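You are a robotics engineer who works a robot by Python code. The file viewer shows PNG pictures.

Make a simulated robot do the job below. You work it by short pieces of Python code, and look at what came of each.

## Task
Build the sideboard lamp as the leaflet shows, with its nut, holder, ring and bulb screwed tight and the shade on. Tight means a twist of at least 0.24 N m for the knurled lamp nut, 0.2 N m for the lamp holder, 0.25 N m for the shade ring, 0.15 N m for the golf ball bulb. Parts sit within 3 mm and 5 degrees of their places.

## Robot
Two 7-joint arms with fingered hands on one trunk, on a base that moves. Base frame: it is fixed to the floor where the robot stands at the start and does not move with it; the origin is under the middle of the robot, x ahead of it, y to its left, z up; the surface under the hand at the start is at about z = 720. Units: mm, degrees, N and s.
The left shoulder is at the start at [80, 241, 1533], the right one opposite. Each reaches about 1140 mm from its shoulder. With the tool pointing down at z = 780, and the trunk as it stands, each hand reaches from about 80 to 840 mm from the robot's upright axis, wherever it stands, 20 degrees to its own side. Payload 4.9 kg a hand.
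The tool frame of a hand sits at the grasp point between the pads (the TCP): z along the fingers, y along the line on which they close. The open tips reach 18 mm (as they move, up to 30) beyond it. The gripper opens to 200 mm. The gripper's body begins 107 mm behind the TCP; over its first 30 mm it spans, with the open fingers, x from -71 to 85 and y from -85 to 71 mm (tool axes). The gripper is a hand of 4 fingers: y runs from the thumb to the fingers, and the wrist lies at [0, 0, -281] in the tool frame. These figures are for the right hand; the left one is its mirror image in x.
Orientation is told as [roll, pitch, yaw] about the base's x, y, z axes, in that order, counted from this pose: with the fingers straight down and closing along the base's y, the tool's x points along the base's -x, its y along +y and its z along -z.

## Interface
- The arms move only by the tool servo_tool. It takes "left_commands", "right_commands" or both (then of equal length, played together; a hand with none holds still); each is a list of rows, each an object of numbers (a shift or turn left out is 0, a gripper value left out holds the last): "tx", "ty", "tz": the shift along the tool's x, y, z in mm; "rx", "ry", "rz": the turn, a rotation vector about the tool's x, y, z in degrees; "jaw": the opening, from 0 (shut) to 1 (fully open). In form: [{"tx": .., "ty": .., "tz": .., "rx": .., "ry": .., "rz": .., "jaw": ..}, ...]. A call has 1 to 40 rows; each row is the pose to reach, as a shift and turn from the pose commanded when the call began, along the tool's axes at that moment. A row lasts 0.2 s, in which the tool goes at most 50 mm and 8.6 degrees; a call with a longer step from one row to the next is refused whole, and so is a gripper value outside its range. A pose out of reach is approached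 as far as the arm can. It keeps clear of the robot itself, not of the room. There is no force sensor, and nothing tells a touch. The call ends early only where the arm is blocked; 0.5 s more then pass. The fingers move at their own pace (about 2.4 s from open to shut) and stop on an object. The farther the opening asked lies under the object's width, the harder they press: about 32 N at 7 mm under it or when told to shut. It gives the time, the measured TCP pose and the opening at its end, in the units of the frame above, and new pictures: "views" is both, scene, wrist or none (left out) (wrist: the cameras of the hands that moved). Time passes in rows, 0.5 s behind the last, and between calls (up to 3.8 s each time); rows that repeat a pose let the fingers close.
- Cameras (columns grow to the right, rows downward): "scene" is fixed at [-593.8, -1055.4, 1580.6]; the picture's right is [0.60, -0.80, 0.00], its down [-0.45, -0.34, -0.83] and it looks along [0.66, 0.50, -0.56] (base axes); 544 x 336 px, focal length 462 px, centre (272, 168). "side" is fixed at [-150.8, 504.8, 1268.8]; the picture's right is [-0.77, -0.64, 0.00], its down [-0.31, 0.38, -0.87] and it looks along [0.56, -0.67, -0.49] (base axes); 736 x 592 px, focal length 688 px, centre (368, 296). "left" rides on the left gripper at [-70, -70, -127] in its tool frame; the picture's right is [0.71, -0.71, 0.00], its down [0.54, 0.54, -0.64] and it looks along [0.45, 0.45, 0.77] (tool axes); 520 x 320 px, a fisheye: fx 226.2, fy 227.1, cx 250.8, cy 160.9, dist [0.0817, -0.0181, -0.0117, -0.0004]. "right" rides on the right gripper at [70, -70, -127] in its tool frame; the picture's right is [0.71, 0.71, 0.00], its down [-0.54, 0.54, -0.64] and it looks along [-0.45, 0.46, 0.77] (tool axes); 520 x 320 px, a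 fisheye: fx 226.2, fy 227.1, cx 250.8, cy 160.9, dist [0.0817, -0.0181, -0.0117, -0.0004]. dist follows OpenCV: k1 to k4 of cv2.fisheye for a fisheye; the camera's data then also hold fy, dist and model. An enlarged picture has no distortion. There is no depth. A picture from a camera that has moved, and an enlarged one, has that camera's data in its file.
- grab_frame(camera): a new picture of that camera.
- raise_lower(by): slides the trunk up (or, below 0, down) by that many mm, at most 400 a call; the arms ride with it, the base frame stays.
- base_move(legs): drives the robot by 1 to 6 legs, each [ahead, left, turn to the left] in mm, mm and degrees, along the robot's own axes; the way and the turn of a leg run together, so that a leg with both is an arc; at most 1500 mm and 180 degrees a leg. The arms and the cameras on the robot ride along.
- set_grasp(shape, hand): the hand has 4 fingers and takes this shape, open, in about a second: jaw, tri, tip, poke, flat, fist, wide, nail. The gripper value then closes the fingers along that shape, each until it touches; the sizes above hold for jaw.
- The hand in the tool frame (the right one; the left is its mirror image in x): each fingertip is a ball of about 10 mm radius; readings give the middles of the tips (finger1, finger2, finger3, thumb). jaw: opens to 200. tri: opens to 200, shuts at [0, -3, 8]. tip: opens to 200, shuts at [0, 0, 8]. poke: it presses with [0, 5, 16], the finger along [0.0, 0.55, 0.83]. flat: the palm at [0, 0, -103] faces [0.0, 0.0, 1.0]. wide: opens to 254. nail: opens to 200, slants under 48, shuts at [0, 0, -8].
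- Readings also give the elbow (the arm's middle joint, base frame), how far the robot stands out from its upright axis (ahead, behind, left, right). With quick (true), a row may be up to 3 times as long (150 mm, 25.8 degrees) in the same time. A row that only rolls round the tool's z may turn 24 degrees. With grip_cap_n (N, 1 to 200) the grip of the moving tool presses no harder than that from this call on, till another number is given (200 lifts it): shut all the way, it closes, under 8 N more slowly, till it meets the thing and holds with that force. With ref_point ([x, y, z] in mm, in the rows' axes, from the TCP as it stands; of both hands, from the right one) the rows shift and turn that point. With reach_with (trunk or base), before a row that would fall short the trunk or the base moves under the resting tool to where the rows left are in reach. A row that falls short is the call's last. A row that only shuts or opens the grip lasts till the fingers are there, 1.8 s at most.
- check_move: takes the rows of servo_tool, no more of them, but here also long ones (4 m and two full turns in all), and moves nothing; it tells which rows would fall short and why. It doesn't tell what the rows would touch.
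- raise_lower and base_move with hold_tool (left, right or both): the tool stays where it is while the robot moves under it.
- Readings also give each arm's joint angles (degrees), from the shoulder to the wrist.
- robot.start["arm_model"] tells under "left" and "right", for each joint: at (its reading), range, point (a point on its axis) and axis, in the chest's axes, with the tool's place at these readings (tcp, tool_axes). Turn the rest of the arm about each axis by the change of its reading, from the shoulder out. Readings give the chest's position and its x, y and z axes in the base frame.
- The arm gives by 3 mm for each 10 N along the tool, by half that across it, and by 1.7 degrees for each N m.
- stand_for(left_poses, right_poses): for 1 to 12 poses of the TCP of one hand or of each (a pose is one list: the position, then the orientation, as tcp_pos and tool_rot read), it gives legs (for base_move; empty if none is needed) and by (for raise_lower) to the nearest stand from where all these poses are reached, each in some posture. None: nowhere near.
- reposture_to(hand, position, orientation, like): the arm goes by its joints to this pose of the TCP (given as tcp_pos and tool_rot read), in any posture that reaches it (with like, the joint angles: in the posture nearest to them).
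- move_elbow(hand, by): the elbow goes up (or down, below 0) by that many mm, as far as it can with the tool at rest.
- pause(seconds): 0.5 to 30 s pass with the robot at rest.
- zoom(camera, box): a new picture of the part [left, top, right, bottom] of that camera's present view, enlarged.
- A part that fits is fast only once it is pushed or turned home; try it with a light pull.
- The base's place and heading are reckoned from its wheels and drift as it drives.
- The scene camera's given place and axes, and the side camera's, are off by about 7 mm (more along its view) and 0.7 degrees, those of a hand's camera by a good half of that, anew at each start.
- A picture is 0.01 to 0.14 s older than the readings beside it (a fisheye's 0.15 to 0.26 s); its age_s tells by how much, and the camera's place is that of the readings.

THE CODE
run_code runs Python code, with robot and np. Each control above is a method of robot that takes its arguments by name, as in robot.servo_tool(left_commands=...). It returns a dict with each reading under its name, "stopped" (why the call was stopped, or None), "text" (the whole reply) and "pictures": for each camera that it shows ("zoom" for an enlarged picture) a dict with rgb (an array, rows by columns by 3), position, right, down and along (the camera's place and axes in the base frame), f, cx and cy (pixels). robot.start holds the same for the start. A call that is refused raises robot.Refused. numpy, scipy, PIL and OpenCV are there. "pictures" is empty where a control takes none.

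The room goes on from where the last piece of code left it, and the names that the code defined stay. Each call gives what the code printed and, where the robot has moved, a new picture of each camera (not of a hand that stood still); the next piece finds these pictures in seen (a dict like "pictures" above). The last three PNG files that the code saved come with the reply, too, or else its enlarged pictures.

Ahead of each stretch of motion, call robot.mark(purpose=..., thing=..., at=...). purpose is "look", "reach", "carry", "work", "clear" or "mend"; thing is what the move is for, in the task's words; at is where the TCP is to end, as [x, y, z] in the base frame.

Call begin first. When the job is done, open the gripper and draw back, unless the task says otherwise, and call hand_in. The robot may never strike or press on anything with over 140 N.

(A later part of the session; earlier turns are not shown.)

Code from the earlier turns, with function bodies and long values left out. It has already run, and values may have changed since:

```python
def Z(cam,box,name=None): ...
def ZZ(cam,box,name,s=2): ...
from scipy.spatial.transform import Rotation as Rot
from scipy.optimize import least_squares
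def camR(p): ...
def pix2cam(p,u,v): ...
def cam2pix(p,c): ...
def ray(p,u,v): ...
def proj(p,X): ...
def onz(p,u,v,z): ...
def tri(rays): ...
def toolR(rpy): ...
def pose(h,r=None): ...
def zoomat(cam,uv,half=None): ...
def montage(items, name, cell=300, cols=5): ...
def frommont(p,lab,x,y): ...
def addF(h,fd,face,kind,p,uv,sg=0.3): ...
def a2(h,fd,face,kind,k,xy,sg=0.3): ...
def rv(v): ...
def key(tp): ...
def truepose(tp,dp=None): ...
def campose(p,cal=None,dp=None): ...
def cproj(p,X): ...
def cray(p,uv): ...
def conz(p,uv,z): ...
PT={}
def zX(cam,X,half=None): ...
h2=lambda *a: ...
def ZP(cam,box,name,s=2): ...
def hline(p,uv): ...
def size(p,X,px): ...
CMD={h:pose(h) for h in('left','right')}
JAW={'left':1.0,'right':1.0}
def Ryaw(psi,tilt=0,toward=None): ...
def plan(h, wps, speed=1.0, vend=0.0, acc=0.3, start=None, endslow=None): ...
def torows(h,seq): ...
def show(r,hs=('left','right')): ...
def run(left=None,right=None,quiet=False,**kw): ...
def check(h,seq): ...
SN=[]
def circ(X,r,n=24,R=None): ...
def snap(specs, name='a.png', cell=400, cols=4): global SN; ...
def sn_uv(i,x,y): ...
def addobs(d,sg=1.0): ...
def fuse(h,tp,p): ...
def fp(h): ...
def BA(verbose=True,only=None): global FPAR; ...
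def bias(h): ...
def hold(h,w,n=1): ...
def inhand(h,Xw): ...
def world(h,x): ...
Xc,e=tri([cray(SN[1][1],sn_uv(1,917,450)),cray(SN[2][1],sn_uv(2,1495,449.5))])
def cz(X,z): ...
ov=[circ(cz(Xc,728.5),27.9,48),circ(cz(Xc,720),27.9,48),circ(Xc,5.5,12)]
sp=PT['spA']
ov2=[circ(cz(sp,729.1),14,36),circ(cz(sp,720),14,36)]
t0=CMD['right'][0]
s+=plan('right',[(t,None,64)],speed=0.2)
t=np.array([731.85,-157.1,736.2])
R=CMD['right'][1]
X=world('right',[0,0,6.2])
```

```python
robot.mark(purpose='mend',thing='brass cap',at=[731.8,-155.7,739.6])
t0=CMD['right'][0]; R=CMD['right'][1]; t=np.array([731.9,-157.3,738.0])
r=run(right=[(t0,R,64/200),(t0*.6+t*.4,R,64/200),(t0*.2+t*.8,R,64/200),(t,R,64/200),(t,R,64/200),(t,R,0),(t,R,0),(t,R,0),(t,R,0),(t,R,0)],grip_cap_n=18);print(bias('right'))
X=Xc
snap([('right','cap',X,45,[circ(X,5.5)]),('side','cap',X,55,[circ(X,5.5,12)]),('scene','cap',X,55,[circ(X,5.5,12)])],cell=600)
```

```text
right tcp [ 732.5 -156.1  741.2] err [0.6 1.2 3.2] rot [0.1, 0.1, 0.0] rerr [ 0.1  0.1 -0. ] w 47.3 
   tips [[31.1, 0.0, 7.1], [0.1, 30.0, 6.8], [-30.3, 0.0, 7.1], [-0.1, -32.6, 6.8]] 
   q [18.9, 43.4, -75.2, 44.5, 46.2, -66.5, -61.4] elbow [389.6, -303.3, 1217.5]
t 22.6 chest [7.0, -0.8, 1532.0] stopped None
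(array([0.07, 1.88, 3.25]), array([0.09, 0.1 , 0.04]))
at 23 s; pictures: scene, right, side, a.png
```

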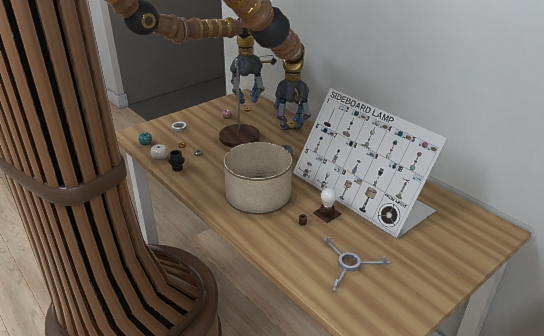

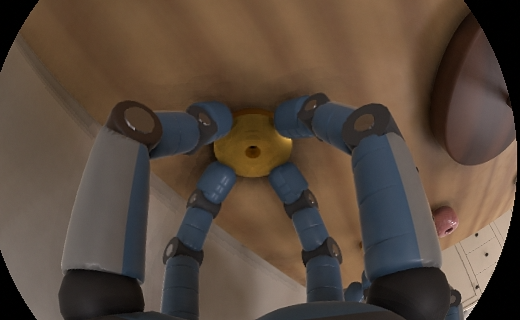

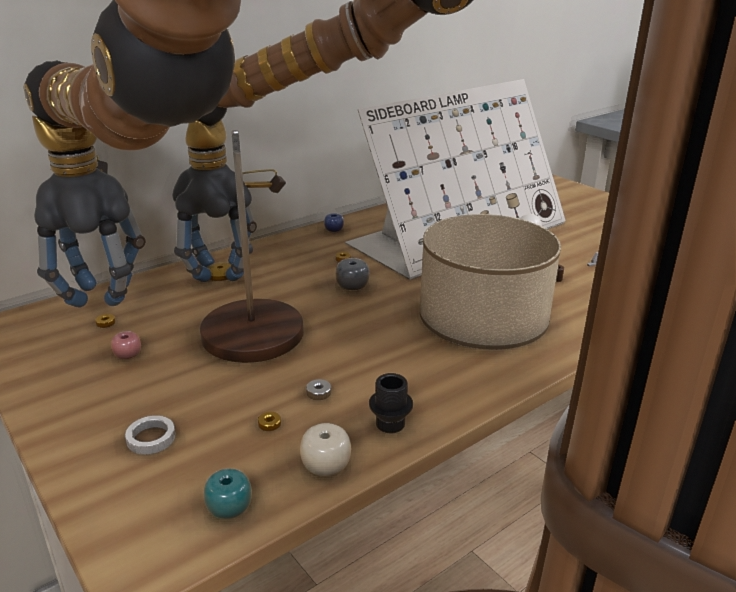

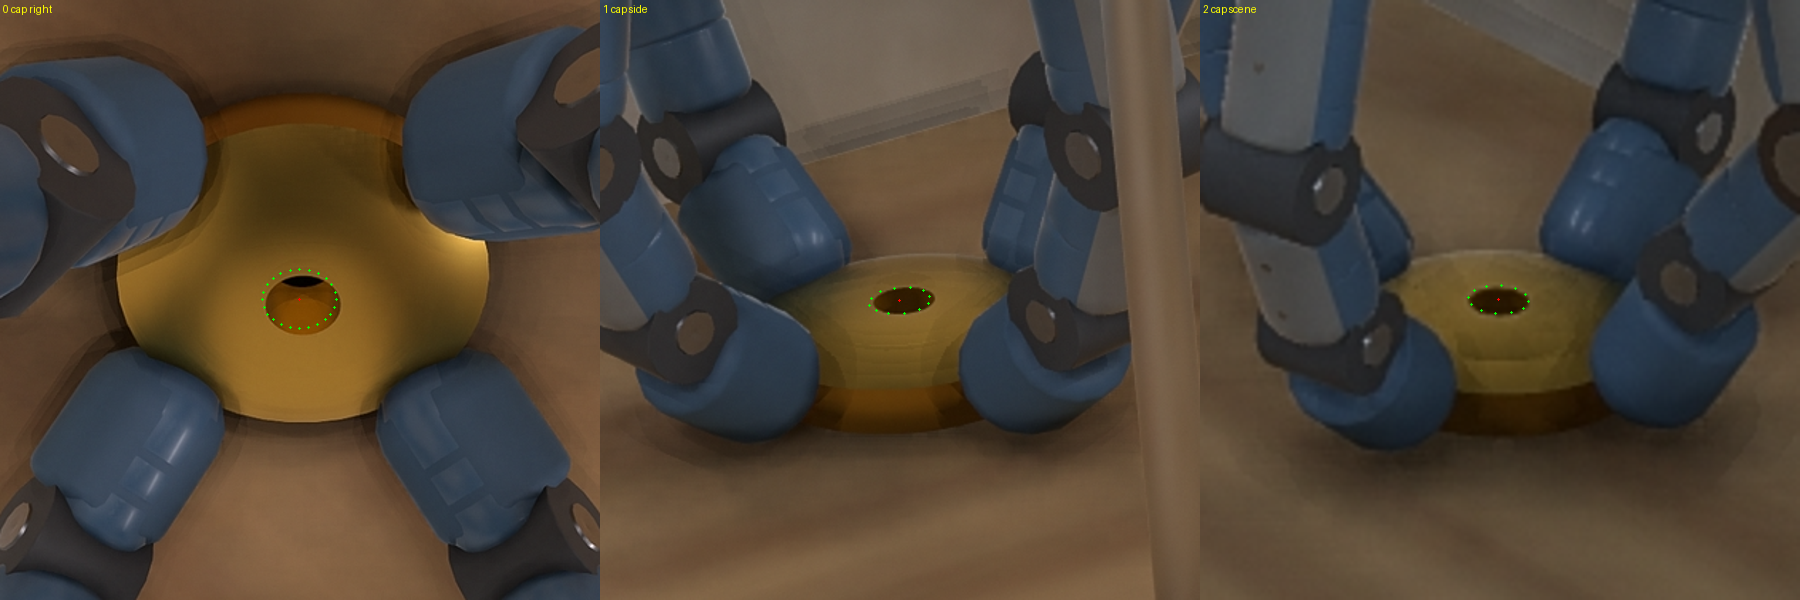

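```python
robot.mark(purpose='carry',thing='brass cap',at=[537,-57,1055])
r=run(right=[(t+[0,0,dz],R,None) for dz in (3,7,11,14,15,15,15,15,15,15)]); print(bias('right'))
X=world('right',[0,0,11])
snap([('right','cap',X,45,[circ(X,5.5)]),('side','cap',X,55,[circ(X,5.5,12)]),('scene','cap',X,55,[circ(X,5.5,12)])],cell=600)
```

```text
right tcp [ 731.2 -155.   753.2] err [-0.7  2.3  0.2] rot [0.1, 0.1, 0.0] rerr [ 0.1  0.1 -0. ] w 45.6 
   tips [[29.1, -0.9, 6.1], [-0.5, 26.3, 6.4], [-28.6, -1.5, 6.5], [0.0, -25.3, 5.0]] 
   q [21.2, 43.8, -77.2, 48.3, 46.4, -68.4, -59.7] elbow [390.4, -318.0, 1215.1]
t 24.8 chest [8.5, -1.2, 1532.5] stopped None
(array([-0.12,  2.4 ,  0.06]), array([ 0.1 ,  0.07, -0.01]))
at 25 s; pictures: scene, right, side, a.png
```

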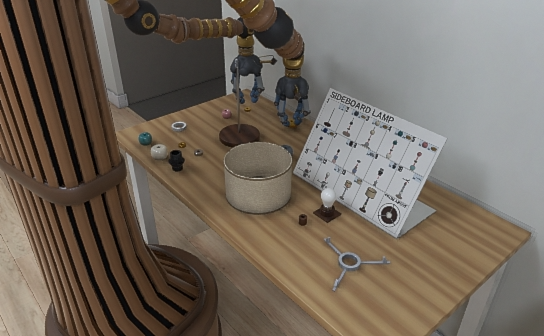

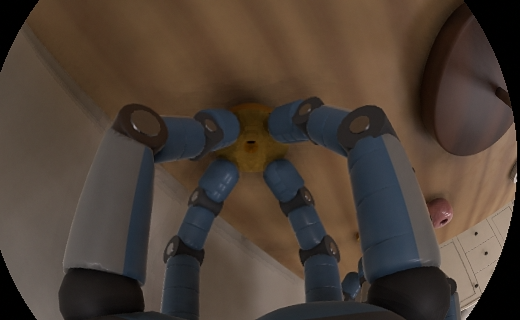

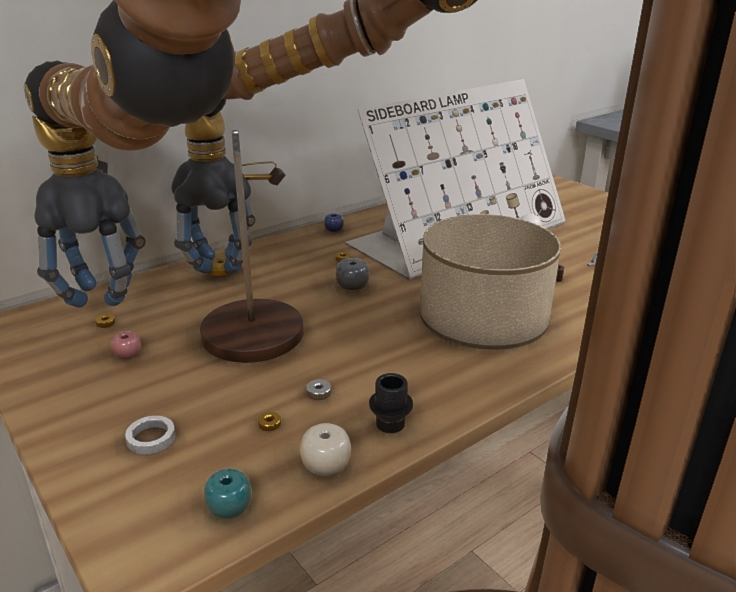

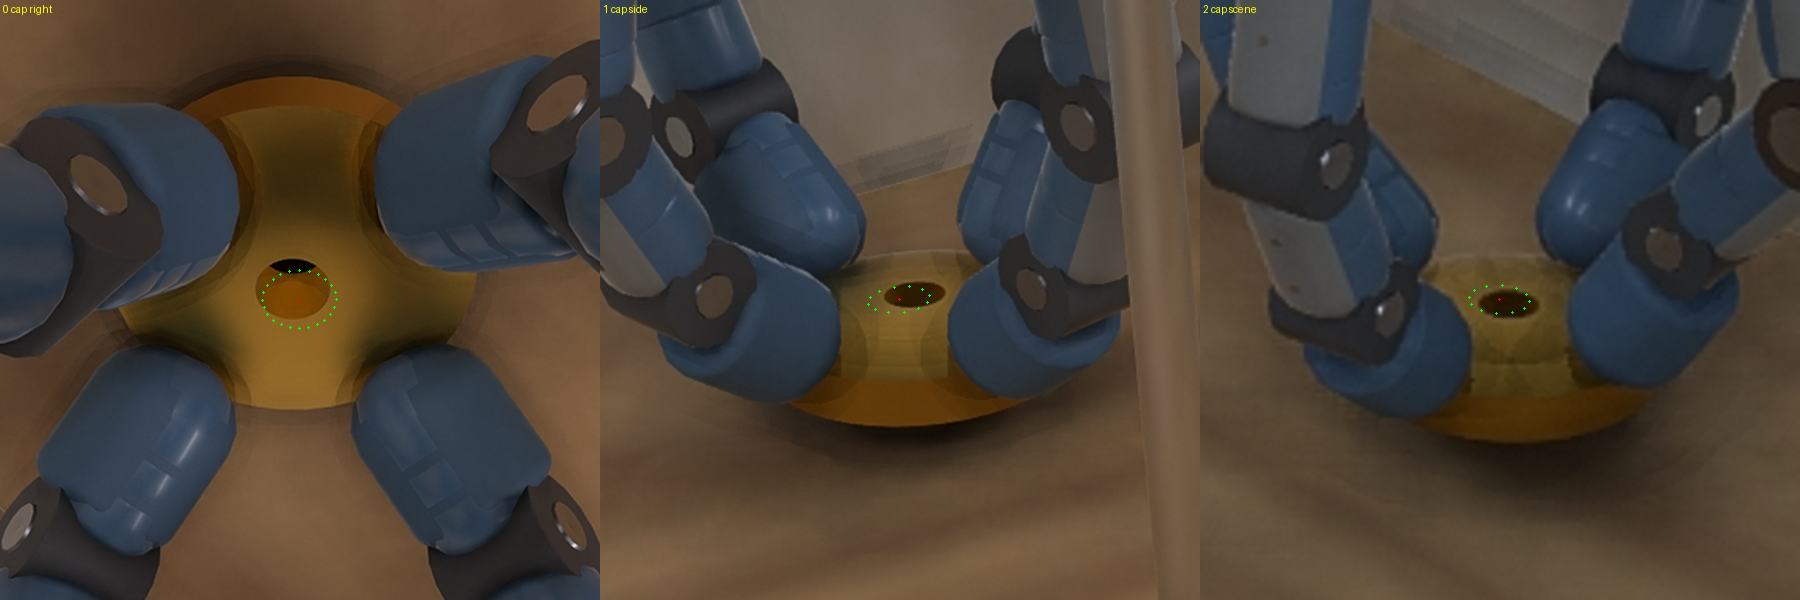

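```python
RT=PT['rodtop'].copy()
def ok(h,seq):
    t=robot.check_move(**{h+'_commands':torows(h,seq)})['text']
    if 'every row is in reach' not in t: print(t); return False
    return True
b=np.array([0,1.0,1.0])
tg=np.r_[RT[:2],1060]-b
s=plan('right',[([715,-150,900],None,None,60),([655,-120,1075],None,None,60),(np.r_[tg[:2],1075],None,None,14),(tg,None,None)],speed=0.65,acc=0.12)
s=[(a,b_,None) for a,b_,c in s]; print(len(s))
if ok('right',s):
    r=run(right=s); print(bias('right'))
    X=world('right',[0,0,11])
    ov=[circ(X,5.5,12),circ(RT,3.5,12),circ(X-[0,0,4.3],27.9,36),circ(X-[0,0,12.8],27.9,36)]
    snap([('right','cap',X,45,ov),('side','cap',X-[0,0,8],42,ov),('scene','cap',X-[0,0,8],42,ov)],cell=600)
```

```text
22
right tcp [ 535.1  -56.9 1060. ] err [-1.67  1.41  1.  ] rot [0.1, 0.1, 0.0] rerr [ 0.1  0.1 -0. ] w 43.1 
   tips [[27.6, -2.3, 6.0], [-1.3, 20.9, 3.7], [-27.5, -2.9, 5.6], [0.3, -21.2, 3.0]] 
   q [38.9, 58.6, -95.4, 116.8, 59.3, -99.3, -13.2] elbow [401.8, -448.3, 1296.9]
t 29.6 chest [7.2, -1.0, 1532.5] stopped None
(array([-2.52,  1.96,  1.05]), array([0.12, 0.13, 0.02]))
at 30 s; pictures: scene, right, side, a.png
```

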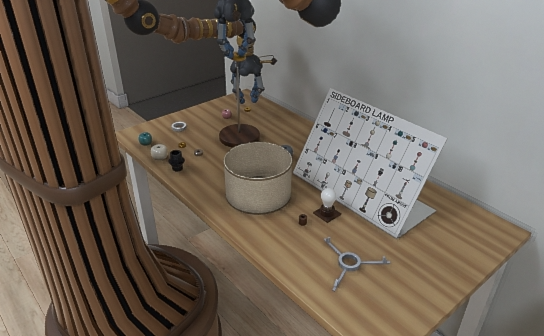

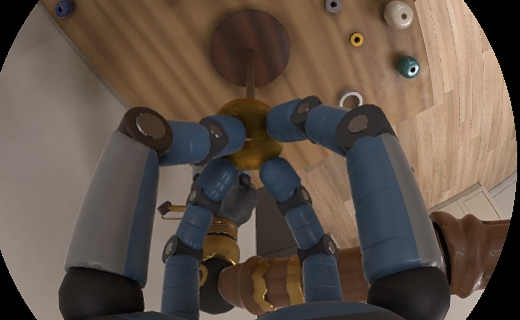

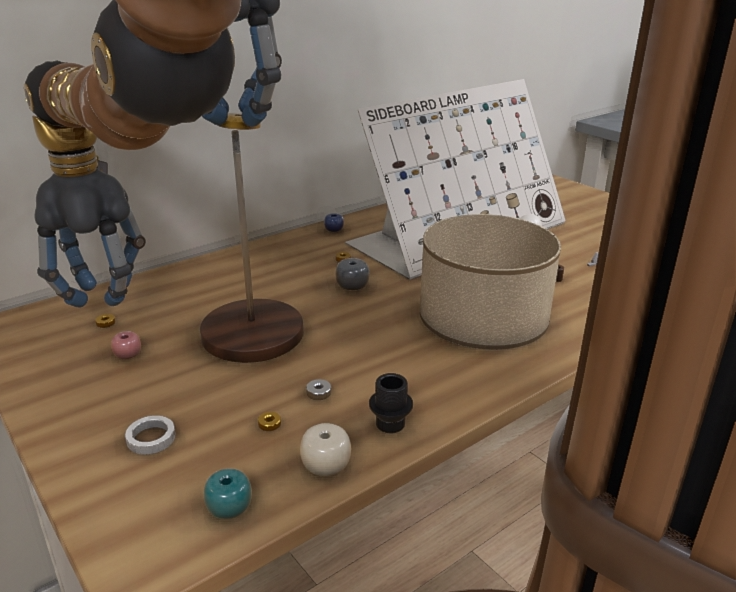

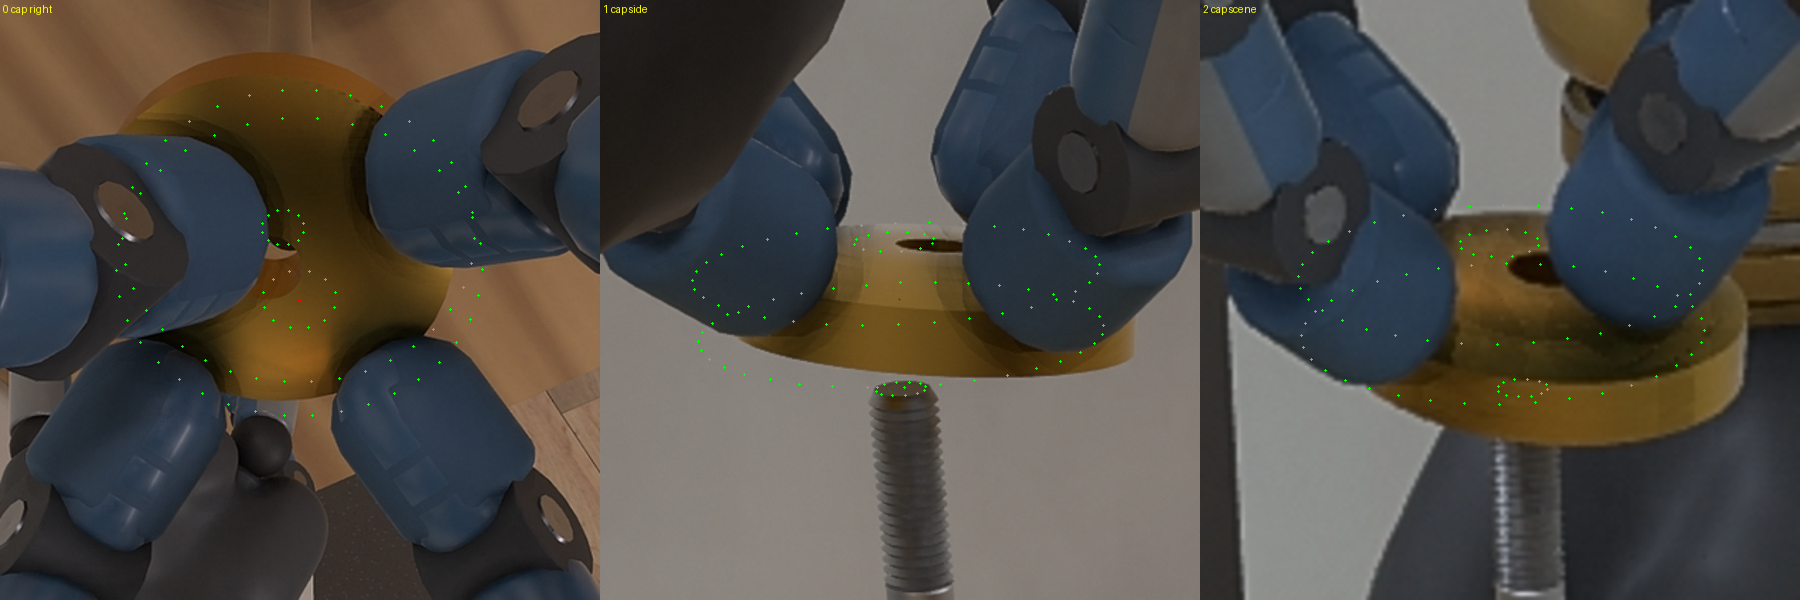

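```python
def fitrev(pts,X0,tilt=True,rad=None,verbose=True,sn=None):
    # pts: (panel,x,y,radius,zoff); returns centre, R
    sn=sn or SN
    rays=[cray(sn[i][1],frommont(sn[i][1],sn[i][2],x,y)) for i,x,y,_,_ in pts]
    a=np.linspace(0,2*np.pi,1441); U=np.c_[np.cos(a),np.sin(a),0*a]
    def res(x):
        R=rv([x[3],x[4],0]); out=[]
        for (o,d),(_,_,_,r_,z) in zip(rays,pts):
            C=x[:3]+(U*r_+[0,0,z])@R.T-o; C=C-np.outer(C@d,d); n=np.linalg.norm(C,axis=1); k=n.argmin()
            cc=x[:3]+R[:,2]*z-o; cc=cc-(cc@d)*d
            if r_==0: out+=list(C[k]); continue
            T=C[(k+1)%1440]-C[k-1 if k else 1439]; N=np.cross(T,d); N/=np.linalg.norm(N)+1e-12
            if N@(C[k]-cc)<0: N=-N
            out.append(N@C[k])
        return np.r_[out,x[3:]*(0.01 if tilt else 100)]
    s=least_squares(res,np.r_[X0,0,0],x_scale=[1,1,1,2,2],loss='soft_l1',f_scale=0.4)
    if verbose: print('fit',s.x,'res',s.fun[:-2])
    return s.x[:3],rv([s.x[3],s.x[4],0])
def P_(i,r_,z,*xy): return [(i,x,y,r_,z) for x,y in xy]
pts=P_(1,27.9,-12.8,(740,337),(820,360),(900,372),(1000,377),(1080,372),(1130,358))+P_(1,27.9,-4.3,(835,301),(900,308),(960,311))+P_(1,5.5,0,(896,243))\
+P_(2,5.5,0,(1508,265),(1540,251),(1545,284))+P_(2,27.9,-12.8,(1375,392),(1450,426),(1520,441),(1600,446),(1680,434),(1735,405))+P_(2,27.9,-4.3,(1460,366),(1520,378),(1590,384),(1660,377),(1720,352),(1745,320))
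Xh,Rh=fitrev(pts,X+[0,-7,-1])
pts2=P_(0,5.5,0,(301,268),(268,298))+P_(0,27.9,-4.3,(275,75),(200,88),(350,92),(290,400),(230,392),(330,393),(449,280),(430,330))+P_(0,27.9,-12.8,(270,52),(190,68),(350,70),(135,110))
Xh2,Rh2=fitrev(pts+pts2,Xh)
ov=[circ(Xh,5.5,12,Rh),circ(RT,3.5,12),circ(Xh-Rh[:,2]*4.3,27.9,36,Rh),circ(Xh-Rh[:,2]*12.8,27.9,36,Rh)]
print(fp('right')[0],inhand('right',Xh),'bottom',Xh-Rh[:,2]*12.8)
snap([('right','cap',X,45,ov),('side','cap',X-[0,0,8],42,ov),('scene','cap',X-[0,0,8],42,ov)],cell=600)
```

```text
fit [ 535.05  -64.35 1046.96    7.23    0.2 ] res [ 0.07  0.17 -0.1  -0.23 -0.17 -0.04 -0.06  0.    0.08 -0.01 -0.02 -0.09  0.15 -0.04 -0.05 -0.15 -0.44 -0.64 -0.89  0.47  0.47  0.19  0.11  0.34  0.27]
fit [ 534.77  -63.54 1046.93    8.02    0.59] res [ 0.33  0.1  -0.2  -0.28 -0.12 -0.07 -0.18 -0.13 -0.03  0.14  0.77 -0.01  0.17  0.2   0.04 -0.08 -0.4  -0.75 -1.47  0.55  0.55  0.27  0.13  0.07 -0.57 -0.23
 -0.04  0.    0.77 -0.53 -0.23  0.06 -0.04 -0.16 -0.62 -0.16 -0.03 -0.34  0.21]
[ 534.25  -56.36 1060.05] [-0.82 -8.03 13.07] bottom [ 535.    -62.74 1034.26]
at 30 s; pictures: a.png
```

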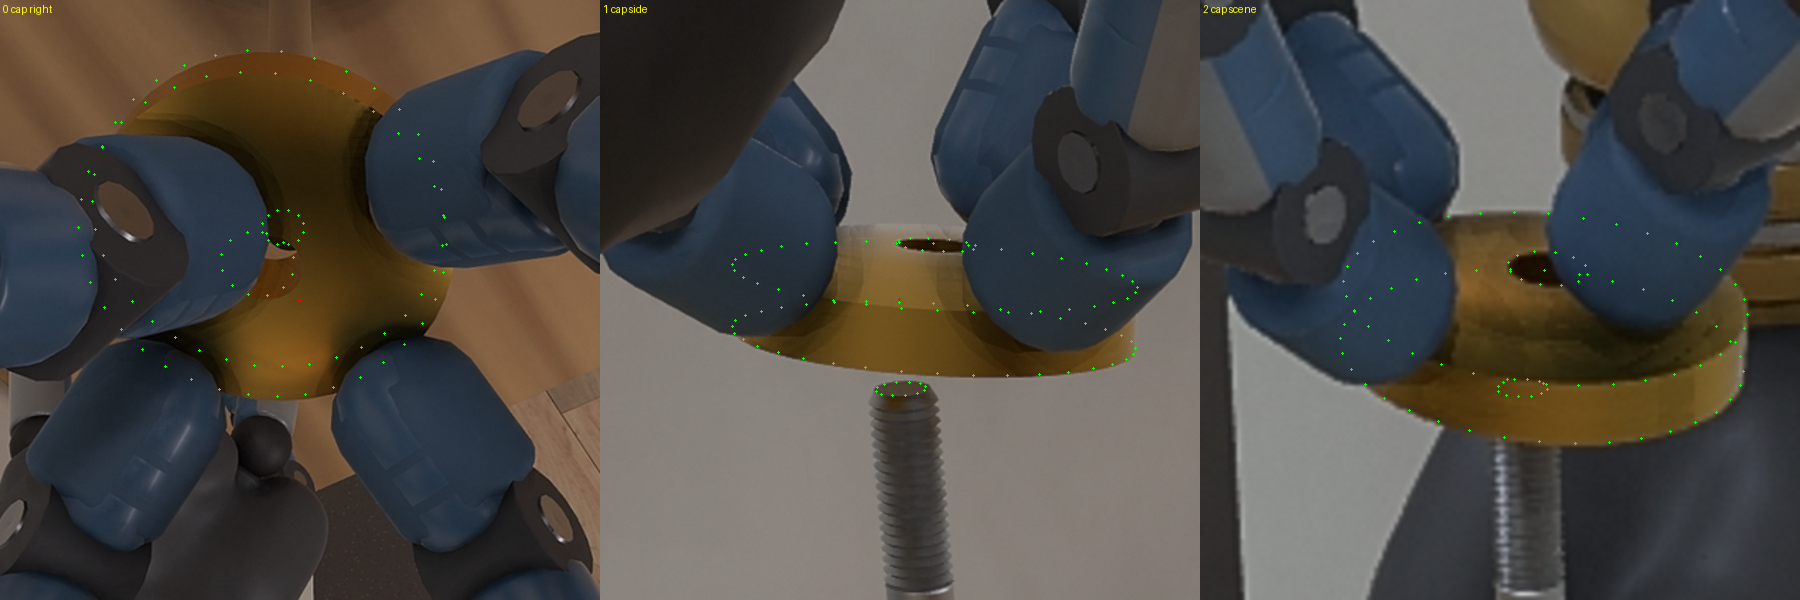

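```python
def aligned(h,Xb,Rp,target):
    # hand command that brings part point Xb (axis Rp[:,2]) to target, upright
    n=Rp[:,2]; ax=np.cross(n,[0,0,1]); Q=Rot.from_rotvec(ax/ (np.linalg.norm(ax)+1e-12)*np.arcsin(min(1,np.linalg.norm(ax)))).as_matrix()
    t,R=fp(h); tn=target+Q@(t-Xb)
    return CMD[h][0]+(tn-t),Q@CMD[h][1]
Xb=Xh-Rh[:,2]*12.8
t1,R1=aligned('right',Xb,Rh,RT+[0,0,4]); print(t1)
s=plan('right',[(t1,R1,None,0)],speed=0.45)+[(t1-[0,0,d],R1,None) for d in (2,4.5,7)]
s=[(a,b_,None) for a,b_,c in s]
robot.mark(purpose='carry',thing='brass cap',at=(t1-[0,0,7]).round(1).tolist())
r=run(right=s); print(bias('right'))
X=RT+[0,0,12.8-3]
ov=[circ(X,5.5,12),circ(RT,3.5,12),circ(X-[0,0,4.3],27.9,36),circ(X-[0,0,12.8],27.9,36)]
snap([('right','cap',X,45,ov),('side','cap',X-[0,0,8],42,ov),('scene','cap',X-[0,0,8],42,ov)],cell=600)
```

```text
[ 538.45  -49.69 1055.5 ]
right tcp [ 538.5  -50.5 1050.6] err [ 0.05 -0.81  2.1 ] rot [-7.0, -0.4, 0.1] rerr [ 0.23 -0.2   0.09] w 43.1 
   tips [[27.6, -2.3, 6.0], [-1.3, 20.9, 3.7], [-27.5, -2.9, 5.6], [0.3, -21.2, 3.0]] 
   q [31.7, 66.3, -100.3, 113.2, 63.0, -97.4, -6.5] elbow [447.6, -419.5, 1348.2]
t 31.4 chest [6.9, -0.8, 1533.0] stopped None
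(array([0.15, 0.56, 3.38]), array([ 0.23, -0.15,  0.02]))
at 31 s; pictures: scene, right, side, a.png
```

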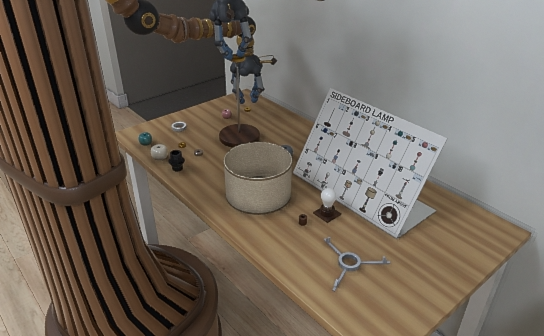

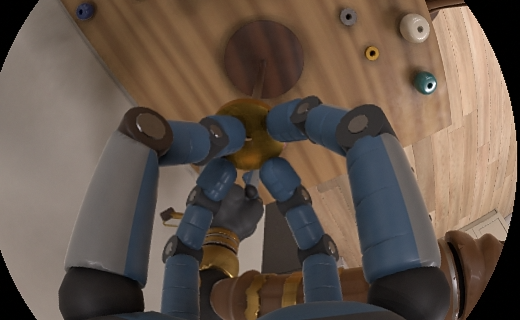

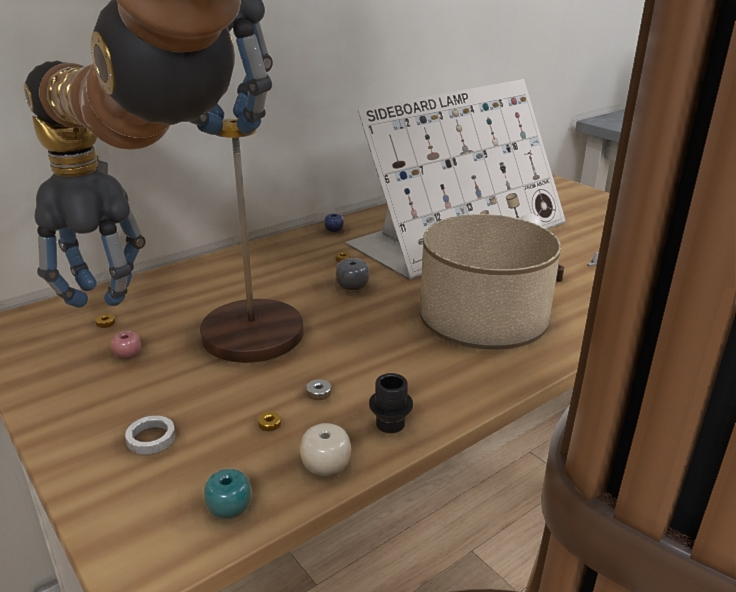

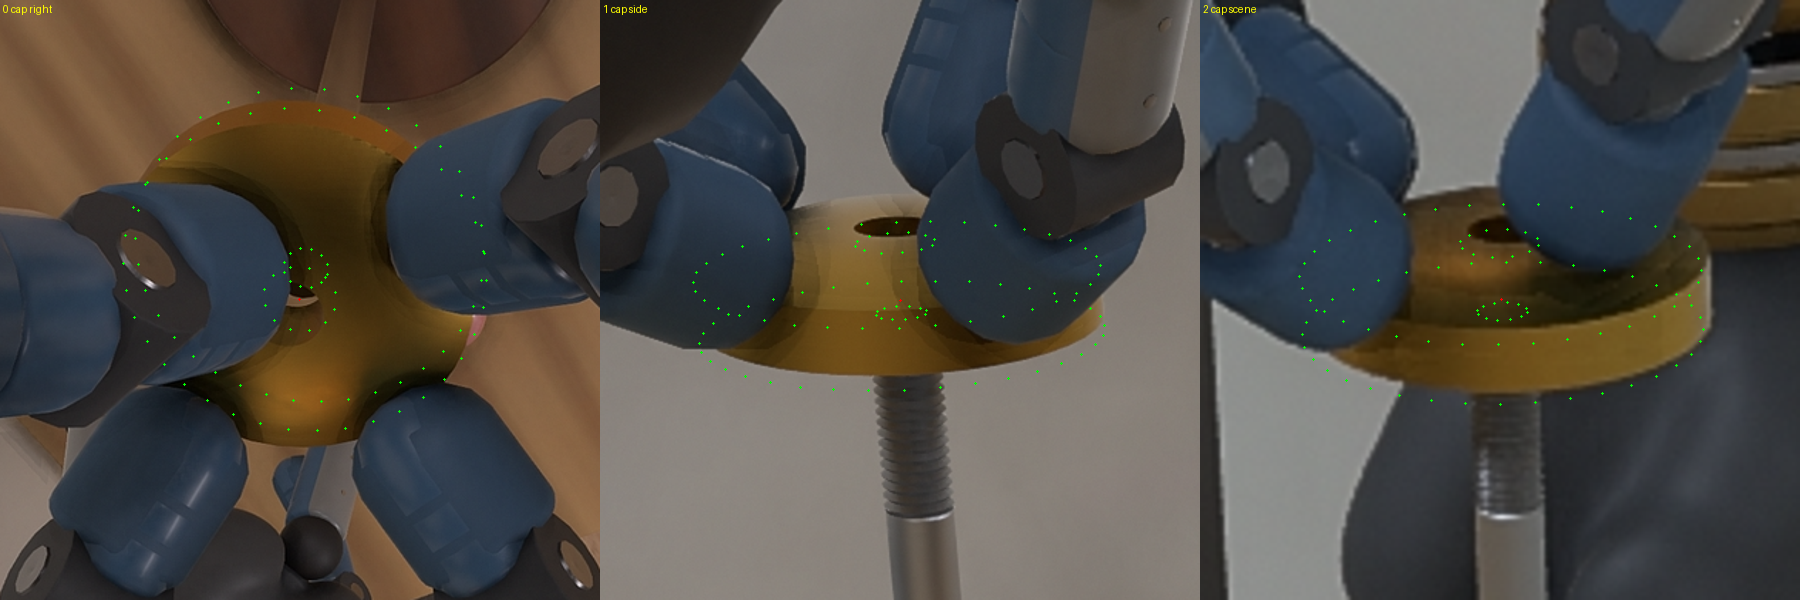

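```python
pts=P_(1,27.9,-12.8,(725,352),(780,368),(850,375),(950,374),(1040,360),(1098,333))+P_(1,27.9,-4.3,(795,305),(850,310),(915,309))+P_(1,5.5,0,(854,228),(895,216),(890,237))\
+P_(2,5.5,0,(1469,228),(1500,216),(1510,243))+P_(2,27.9,-12.8,(1340,354),(1400,380),(1480,393),(1560,390),(1640,374),(1700,338))+P_(2,27.9,-4.3,(1410,319),(1480,328),(1560,325),(1640,310),(1695,283))
Xh,Rh=fitrev(pts,X+[1,-1,2]); print(Xh-Rh[:,2]*12.8,RT)
# rod axis from its edges just below
def rodx(i,x1,x2,y,z):
    o,d=cray(SN[i][1],sn_uv(i,(x1+x2)/2,y)); return o,d
print(tri([rodx(1,887,954,515,0),rodx(2,1477,1543,515,0)]))
```

```text
fit [ 537.58  -58.21 1039.59    0.17   -0.16] res [ 0.01 -0.16 -0.23 -0.54 -0.79 -0.7   0.35  0.18  0.17 -0.08 -0.02 -0.05  0.04  0.03  0.01  0.61  0.06 -0.37 -0.33 -0.32  0.15  0.6   0.37  0.37  0.21  0.07]
[ 537.62  -58.17 1026.79] [ 536.77  -57.31 1027.77]
(array([536.56, -57.53, 998.56]), [0.4, 0.4])
at 31 s; pictures: none, as the robot has not moved
```

```python
t,R=CMD['right']; t=t+[-0.95,0.75,0]
r=run(right=[(t-[0,0,d],R,None) for d in (0,1.5,4,7,9)]); print(bias('right'))
X=RT+[0,0,2.8]
ov=[circ(X,5.5,12),circ(RT,3.5,12),circ(X-[0,0,4.3],27.9,36),circ(X-[0,0,12.8],27.9,36)]
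snap([('right','cap',X,45,ov),('side','cap',X-[0,0,8],42,ov),('scene','cap',X-[0,0,8],42,ov)],cell=600)
```

```text
right tcp [ 538.2  -46.9 1040.2] err [0.7  2.04 0.7 ] rot [-7.0, -0.4, 0.1] rerr [ 0.23 -0.2   0.09] w 43.2 
   tips [[27.6, -2.3, 6.0], [-1.3, 20.9, 3.7], [-27.5, -2.9, 5.6], [0.3, -21.2, 3.0]] 
   q [31.6, 65.6, -101.1, 112.6, 62.0, -96.7, -6.7] elbow [446.9, -419.5, 1342.0]
t 32.8 chest [7.2, -1.4, 1533.0] stopped None
(array([0.85, 1.6 , 1.  ]), array([ 0.27, -0.15,  0.02]))
at 33 s; pictures: scene, right, side, a.png
```

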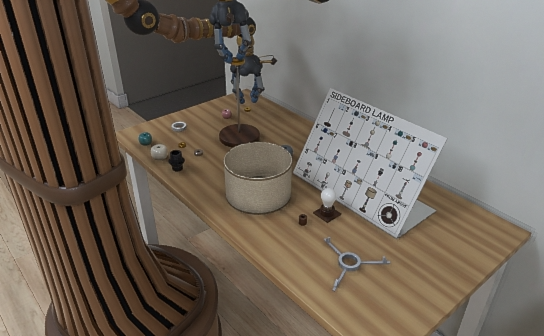

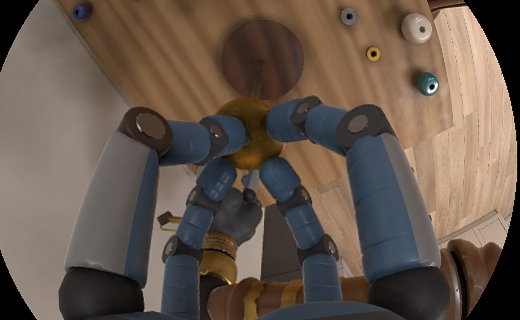

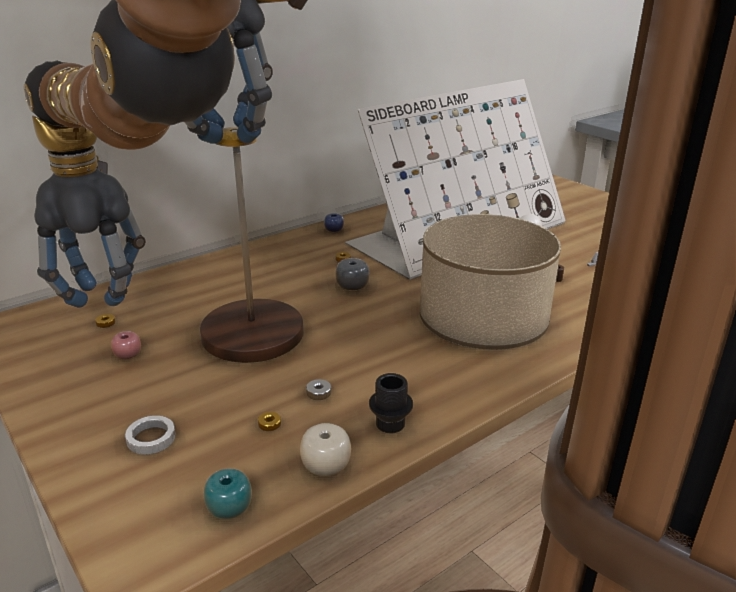

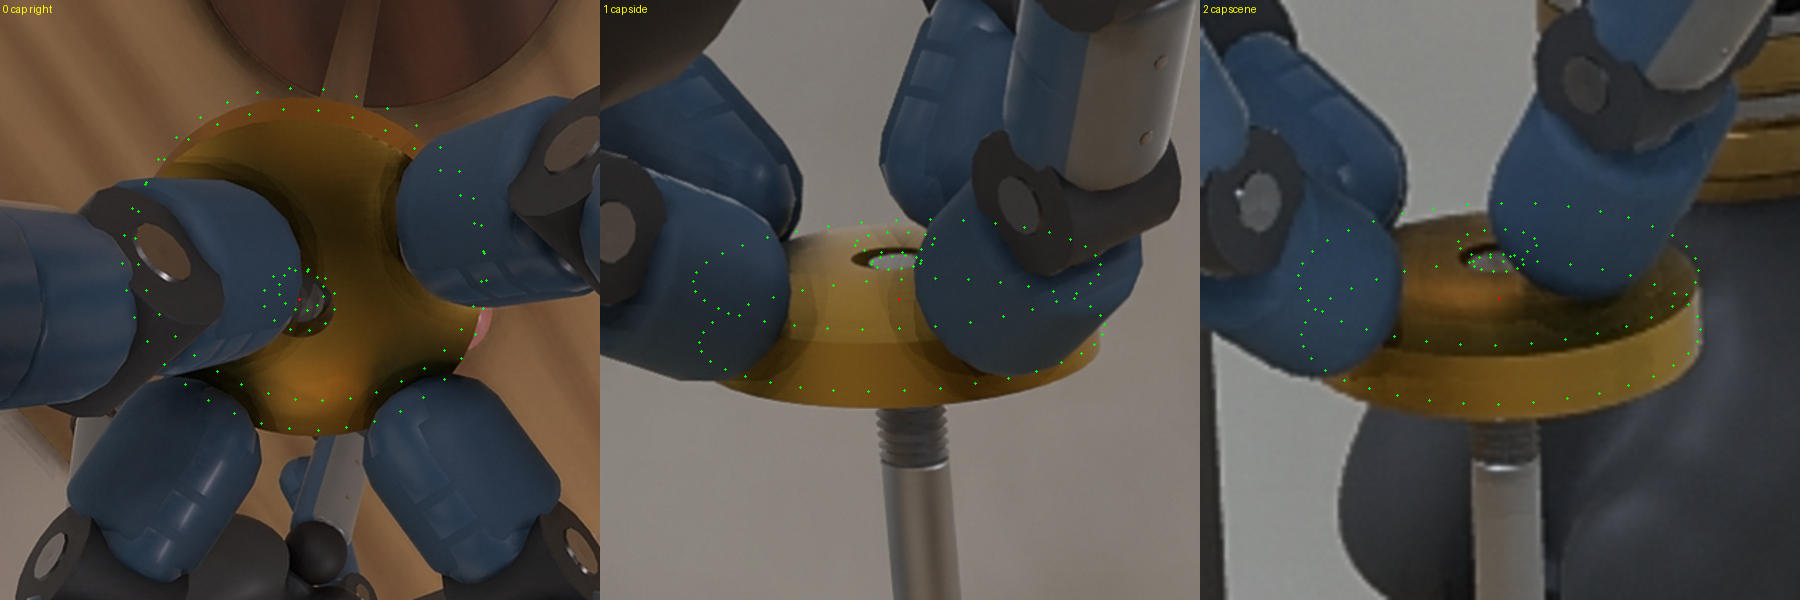

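```python
robot.mark(purpose='clear',thing='brass cap',at=[538,-50,1070])
JAW['right']=76/200
r=run(right=hold('right',76),quiet=True)
g=PT['grey']; b=np.array([0.,1.2,1.2])
tg=np.r_[g[:2],746]-b
robot.mark(purpose='reach',thing='grey bead',at=tg.round(1).tolist())
t=CMD['right'][0]
sR=plan('right',[(t+[0,0,42],Ryaw(0),76,22),([530,-215,1060],Ryaw(-30),76,70),([tg[0],tg[1],900],Ryaw(-57),76,60),(tg,None,76)],speed=0.9)
sL=plan('left',[(CMD['left'][0],Ryaw(-90),None)],speed=0.7)
print(len(sR))
if ok('right',sR) and ok('left',sL):
    r=run(left=sL,right=sR); print(bias('right'),bias('left'))
    X=np.r_[RT[:2],746.2+12.8]
    snap([('right','grey',g,45,[circ(g,7)]),('side','grey',g,55,[circ(g,7,12)]),('side','capon',X,45,[circ(X,5.5,12),circ(X-[0,0,12.8],27.9,36)]),('side','rodtop',RT,15,[circ(RT,3.5,12)])],cell=450)
```

```text
17
left tcp [733.3  68.3 787.6] err [0.22 2.32 2.6 ] rot [-0.2, 0.0, -90.0] rerr [-0.   0.2 -0. ] w 44.8 
   tips [[-31.9, 0.6, 8.5], [-0.2, 31.8, 7.9], [30.8, -0.1, 7.8], [0.4, -31.7, 8.0]] 
   q [-8.9, 32.1, -12.2, 49.7, 6.6, -81.2, 18.2] elbow [347.7, 189.8, 1174.8]
right tcp [ 527.6 -275.   747. ] err [-0.02 -0.11  2.2 ] rot [0.0, -0.1, -57.0] rerr [-0.08 -0.05 -0.  ] w 77.4 
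   tips [[47.6, 0.3, 7.6], [0.0, 47.2, 7.8], [-48.0, 0.1, 7.8], [-0.2, -48.1, 8.2]] 
   q [67.8, 45.1, -118.6, 89.2, 41.3, -69.5, 9.8] elbow [226.7, -509.7, 1202.2]
t 37.9 chest [6.1, -1.7, 1532.8] stopped None
(array([ 0.11, -0.14,  2.53]), array([-0.11, -0.02, -0.02])) (array([0.42, 2.27, 2.68]), array([-0.06,  0.21,  0.03]))
at 38 s; pictures: scene, right, left, side, a.png
```

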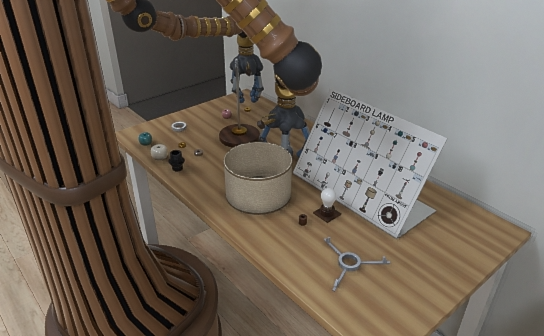

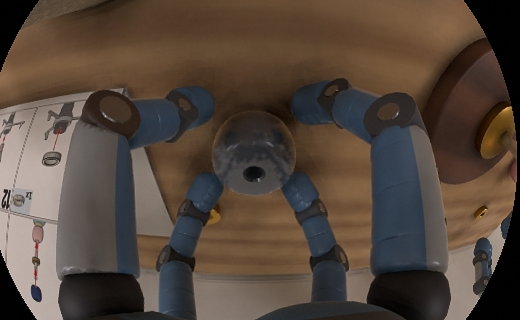

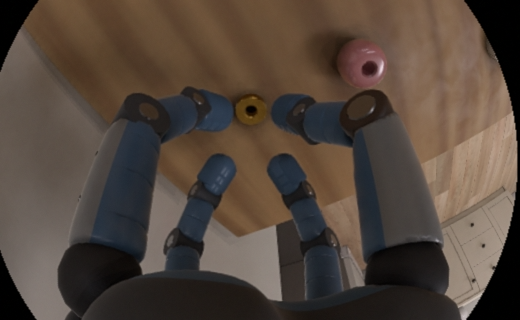

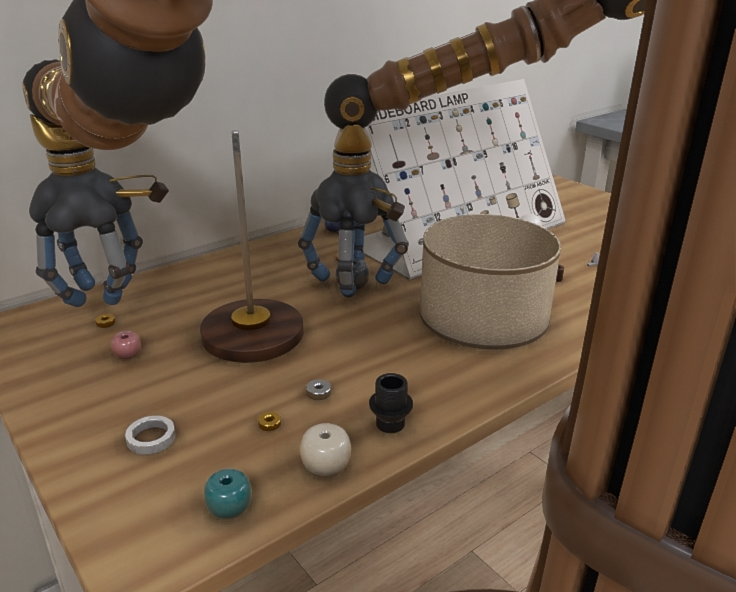

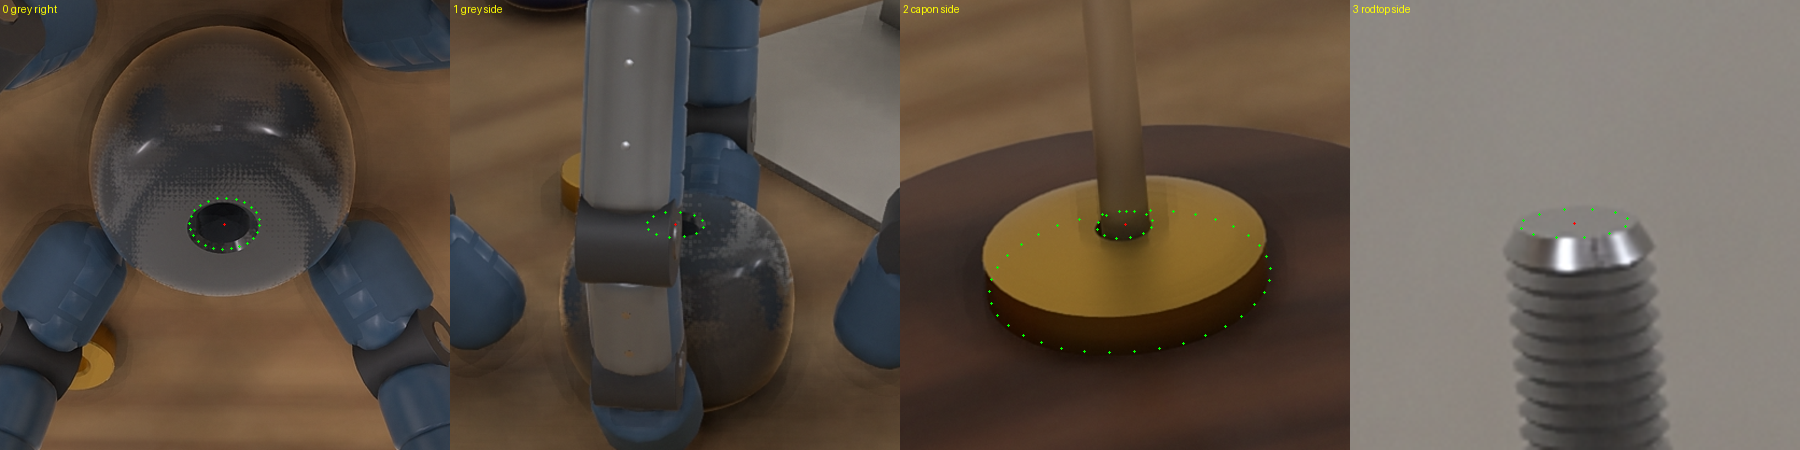

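```python
def grip(h,cap,n=2):
    r=run(**{h:hold(h,0,n)},grip_cap_n=cap,quiet=True); print('grip w',r[h+'_grip_width'],r[h+'_fingertips']); return r
def nojaw(s): return [(a,b_,None) for a,b_,c in s]
HOLD=inhand('right',g); print(HOLD)
grip('right',15)
b=np.array([-1.5,1.8,1.2]); tg=np.r_[RT[:2],1062]-b
robot.mark(purpose='carry',thing='grey bead',at=tg.round(1).tolist())
t=CMD['right'][0]
s=nojaw(plan('right',[(t+[0,5,150],None,None,60),([530,-190,1080],Ryaw(-25),None,70),(np.r_[tg[:2],1080],Ryaw(0),None,17),(tg,None,None)],speed=0.85,acc=0.2))
print(len(s))
if ok('right',s):
    r=run(right=s); print(bias('right'))
    X=world('right',HOLD)
    ov=[circ(X,7,12),circ(RT,3.5,12),circ(X-[0,0,20.7],28,36)]
    snap([('right','b',X,45,ov),('side','b',X-[0,0,20],42,ov),('scene','b',X-[0,0,20],42,ov)],cell=600)
```

```text
[  1.16   0.63 -14.23]
grip w 50.0 [[33.9, 0.0, 7.2], [-0.8, 33.8, 8.2], [-33.3, -0.7, 7.0], [-0.7, -33.5, 7.9]]
18
right tcp [ 535.8  -57.5 1063.2] err [-2.47  1.61  2.4 ] rot [0.0, -0.1, -0.2] rerr [-0.  -0.1 -0.2] w 50.0 
   tips [[33.9, 0.0, 7.2], [-0.8, 33.8, 8.2], [-33.3, -0.7, 7.0], [-0.7, -33.5, 7.9]] 
   q [38.2, 64.6, -99.1, 116.9, 62.9, -93.8, -9.9] elbow [423.1, -458.2, 1336.0]
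t 44.4 chest [7.3, -0.5, 1533.1] stopped None
(array([-2.39,  1.39,  1.56]), array([-0.04, -0.13, -0.22]))
at 44 s; pictures: scene, right, side, a.png
```

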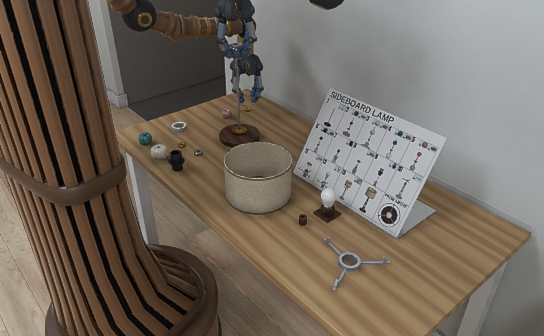

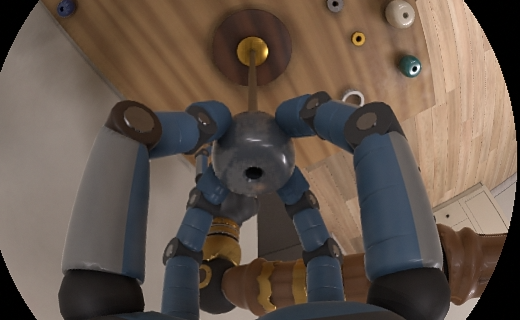

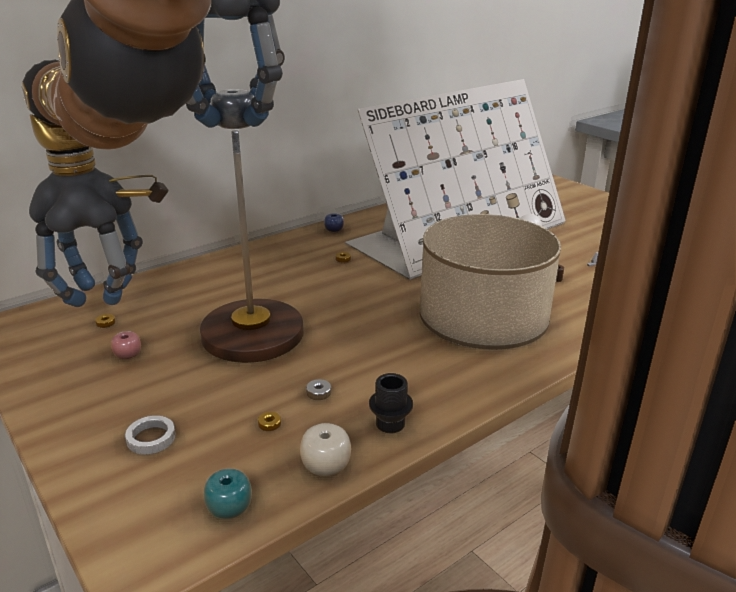

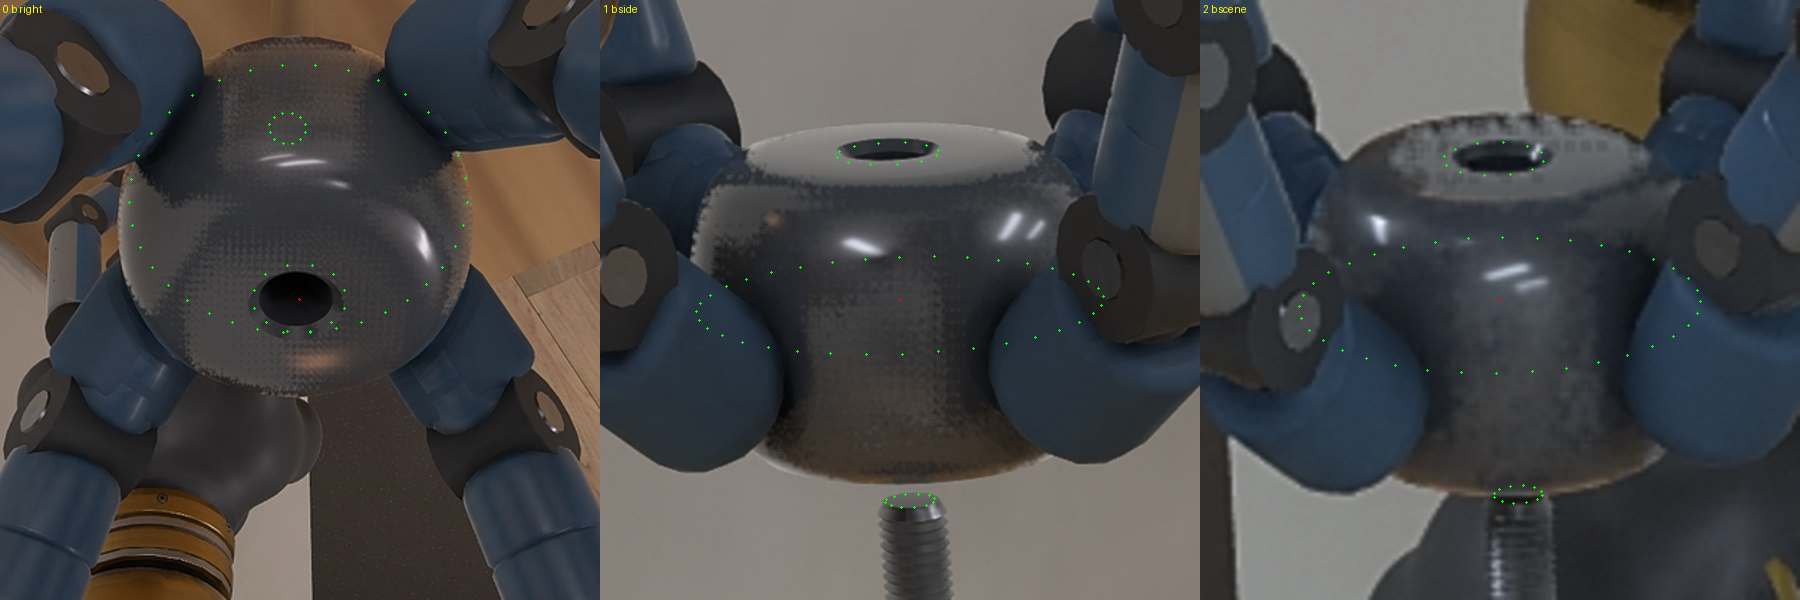

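```python
def tri_sn(*a):
    X,e=tri([cray(SN[i][1],sn_uv(i,x,y)) for i,x,y in a]); print('tri',X,e); return X
RT=np.array([536.6,-57.5,1027.8])
def engage(h,Xbot,depth,look=True):
    t,R=CMD[h]; d=RT-Xbot; gap=-d[2]; t=t+[d[0],d[1],0]; print('shift',d)
    zs=[min(gap*0.3,2),gap-1.5,gap+1,gap+4]
    while zs[-1]<gap+depth-1e-6: zs.append(min(zs[-1]+5,gap+depth))
    r=run(**{h:[(t-[0,0,z],R,None) for z in zs]}); print(bias(h)); return r
Xt=tri_sn((1,888,149.5),(2,1503,156))
engage('right',Xt-[0,0,41.4],14)
X=RT+[0,0,41.4-14]
ov=[circ(X,7,12),circ(RT,3.5,12),circ(X-[0,0,20.7],28,36)]
snap([('right','b',X,45,ov),('side','b',X-[0,0,30],42,ov),('scene','b',X-[0,0,30],42,ov)],cell=600)
```

```text
tri [ 535.62  -57.92 1076.92] [0.0, 0.0]
shift [ 0.98  0.42 -7.72]
right tcp [ 538.4  -58.1 1040.7] err [-0.85  0.59  1.62] rot [-0.1, -0.1, -0.2] rerr [-0.1 -0.1 -0.2] w 50.0 
   tips [[33.9, 0.0, 7.2], [-0.8, 33.8, 8.2], [-33.3, -0.7, 7.0], [-0.7, -33.5, 7.9]] 
   q [38.1, 64.1, -101.0, 115.4, 61.7, -91.9, -10.5] elbow [420.2, -455.5, 1330.7]
t 45.9 chest [6.9, -1.9, 1531.0] stopped None
(array([-0.63,  1.52,  1.32]), array([-0.04, -0.13, -0.19]))
at 46 s; pictures: scene, right, side, a.png
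```

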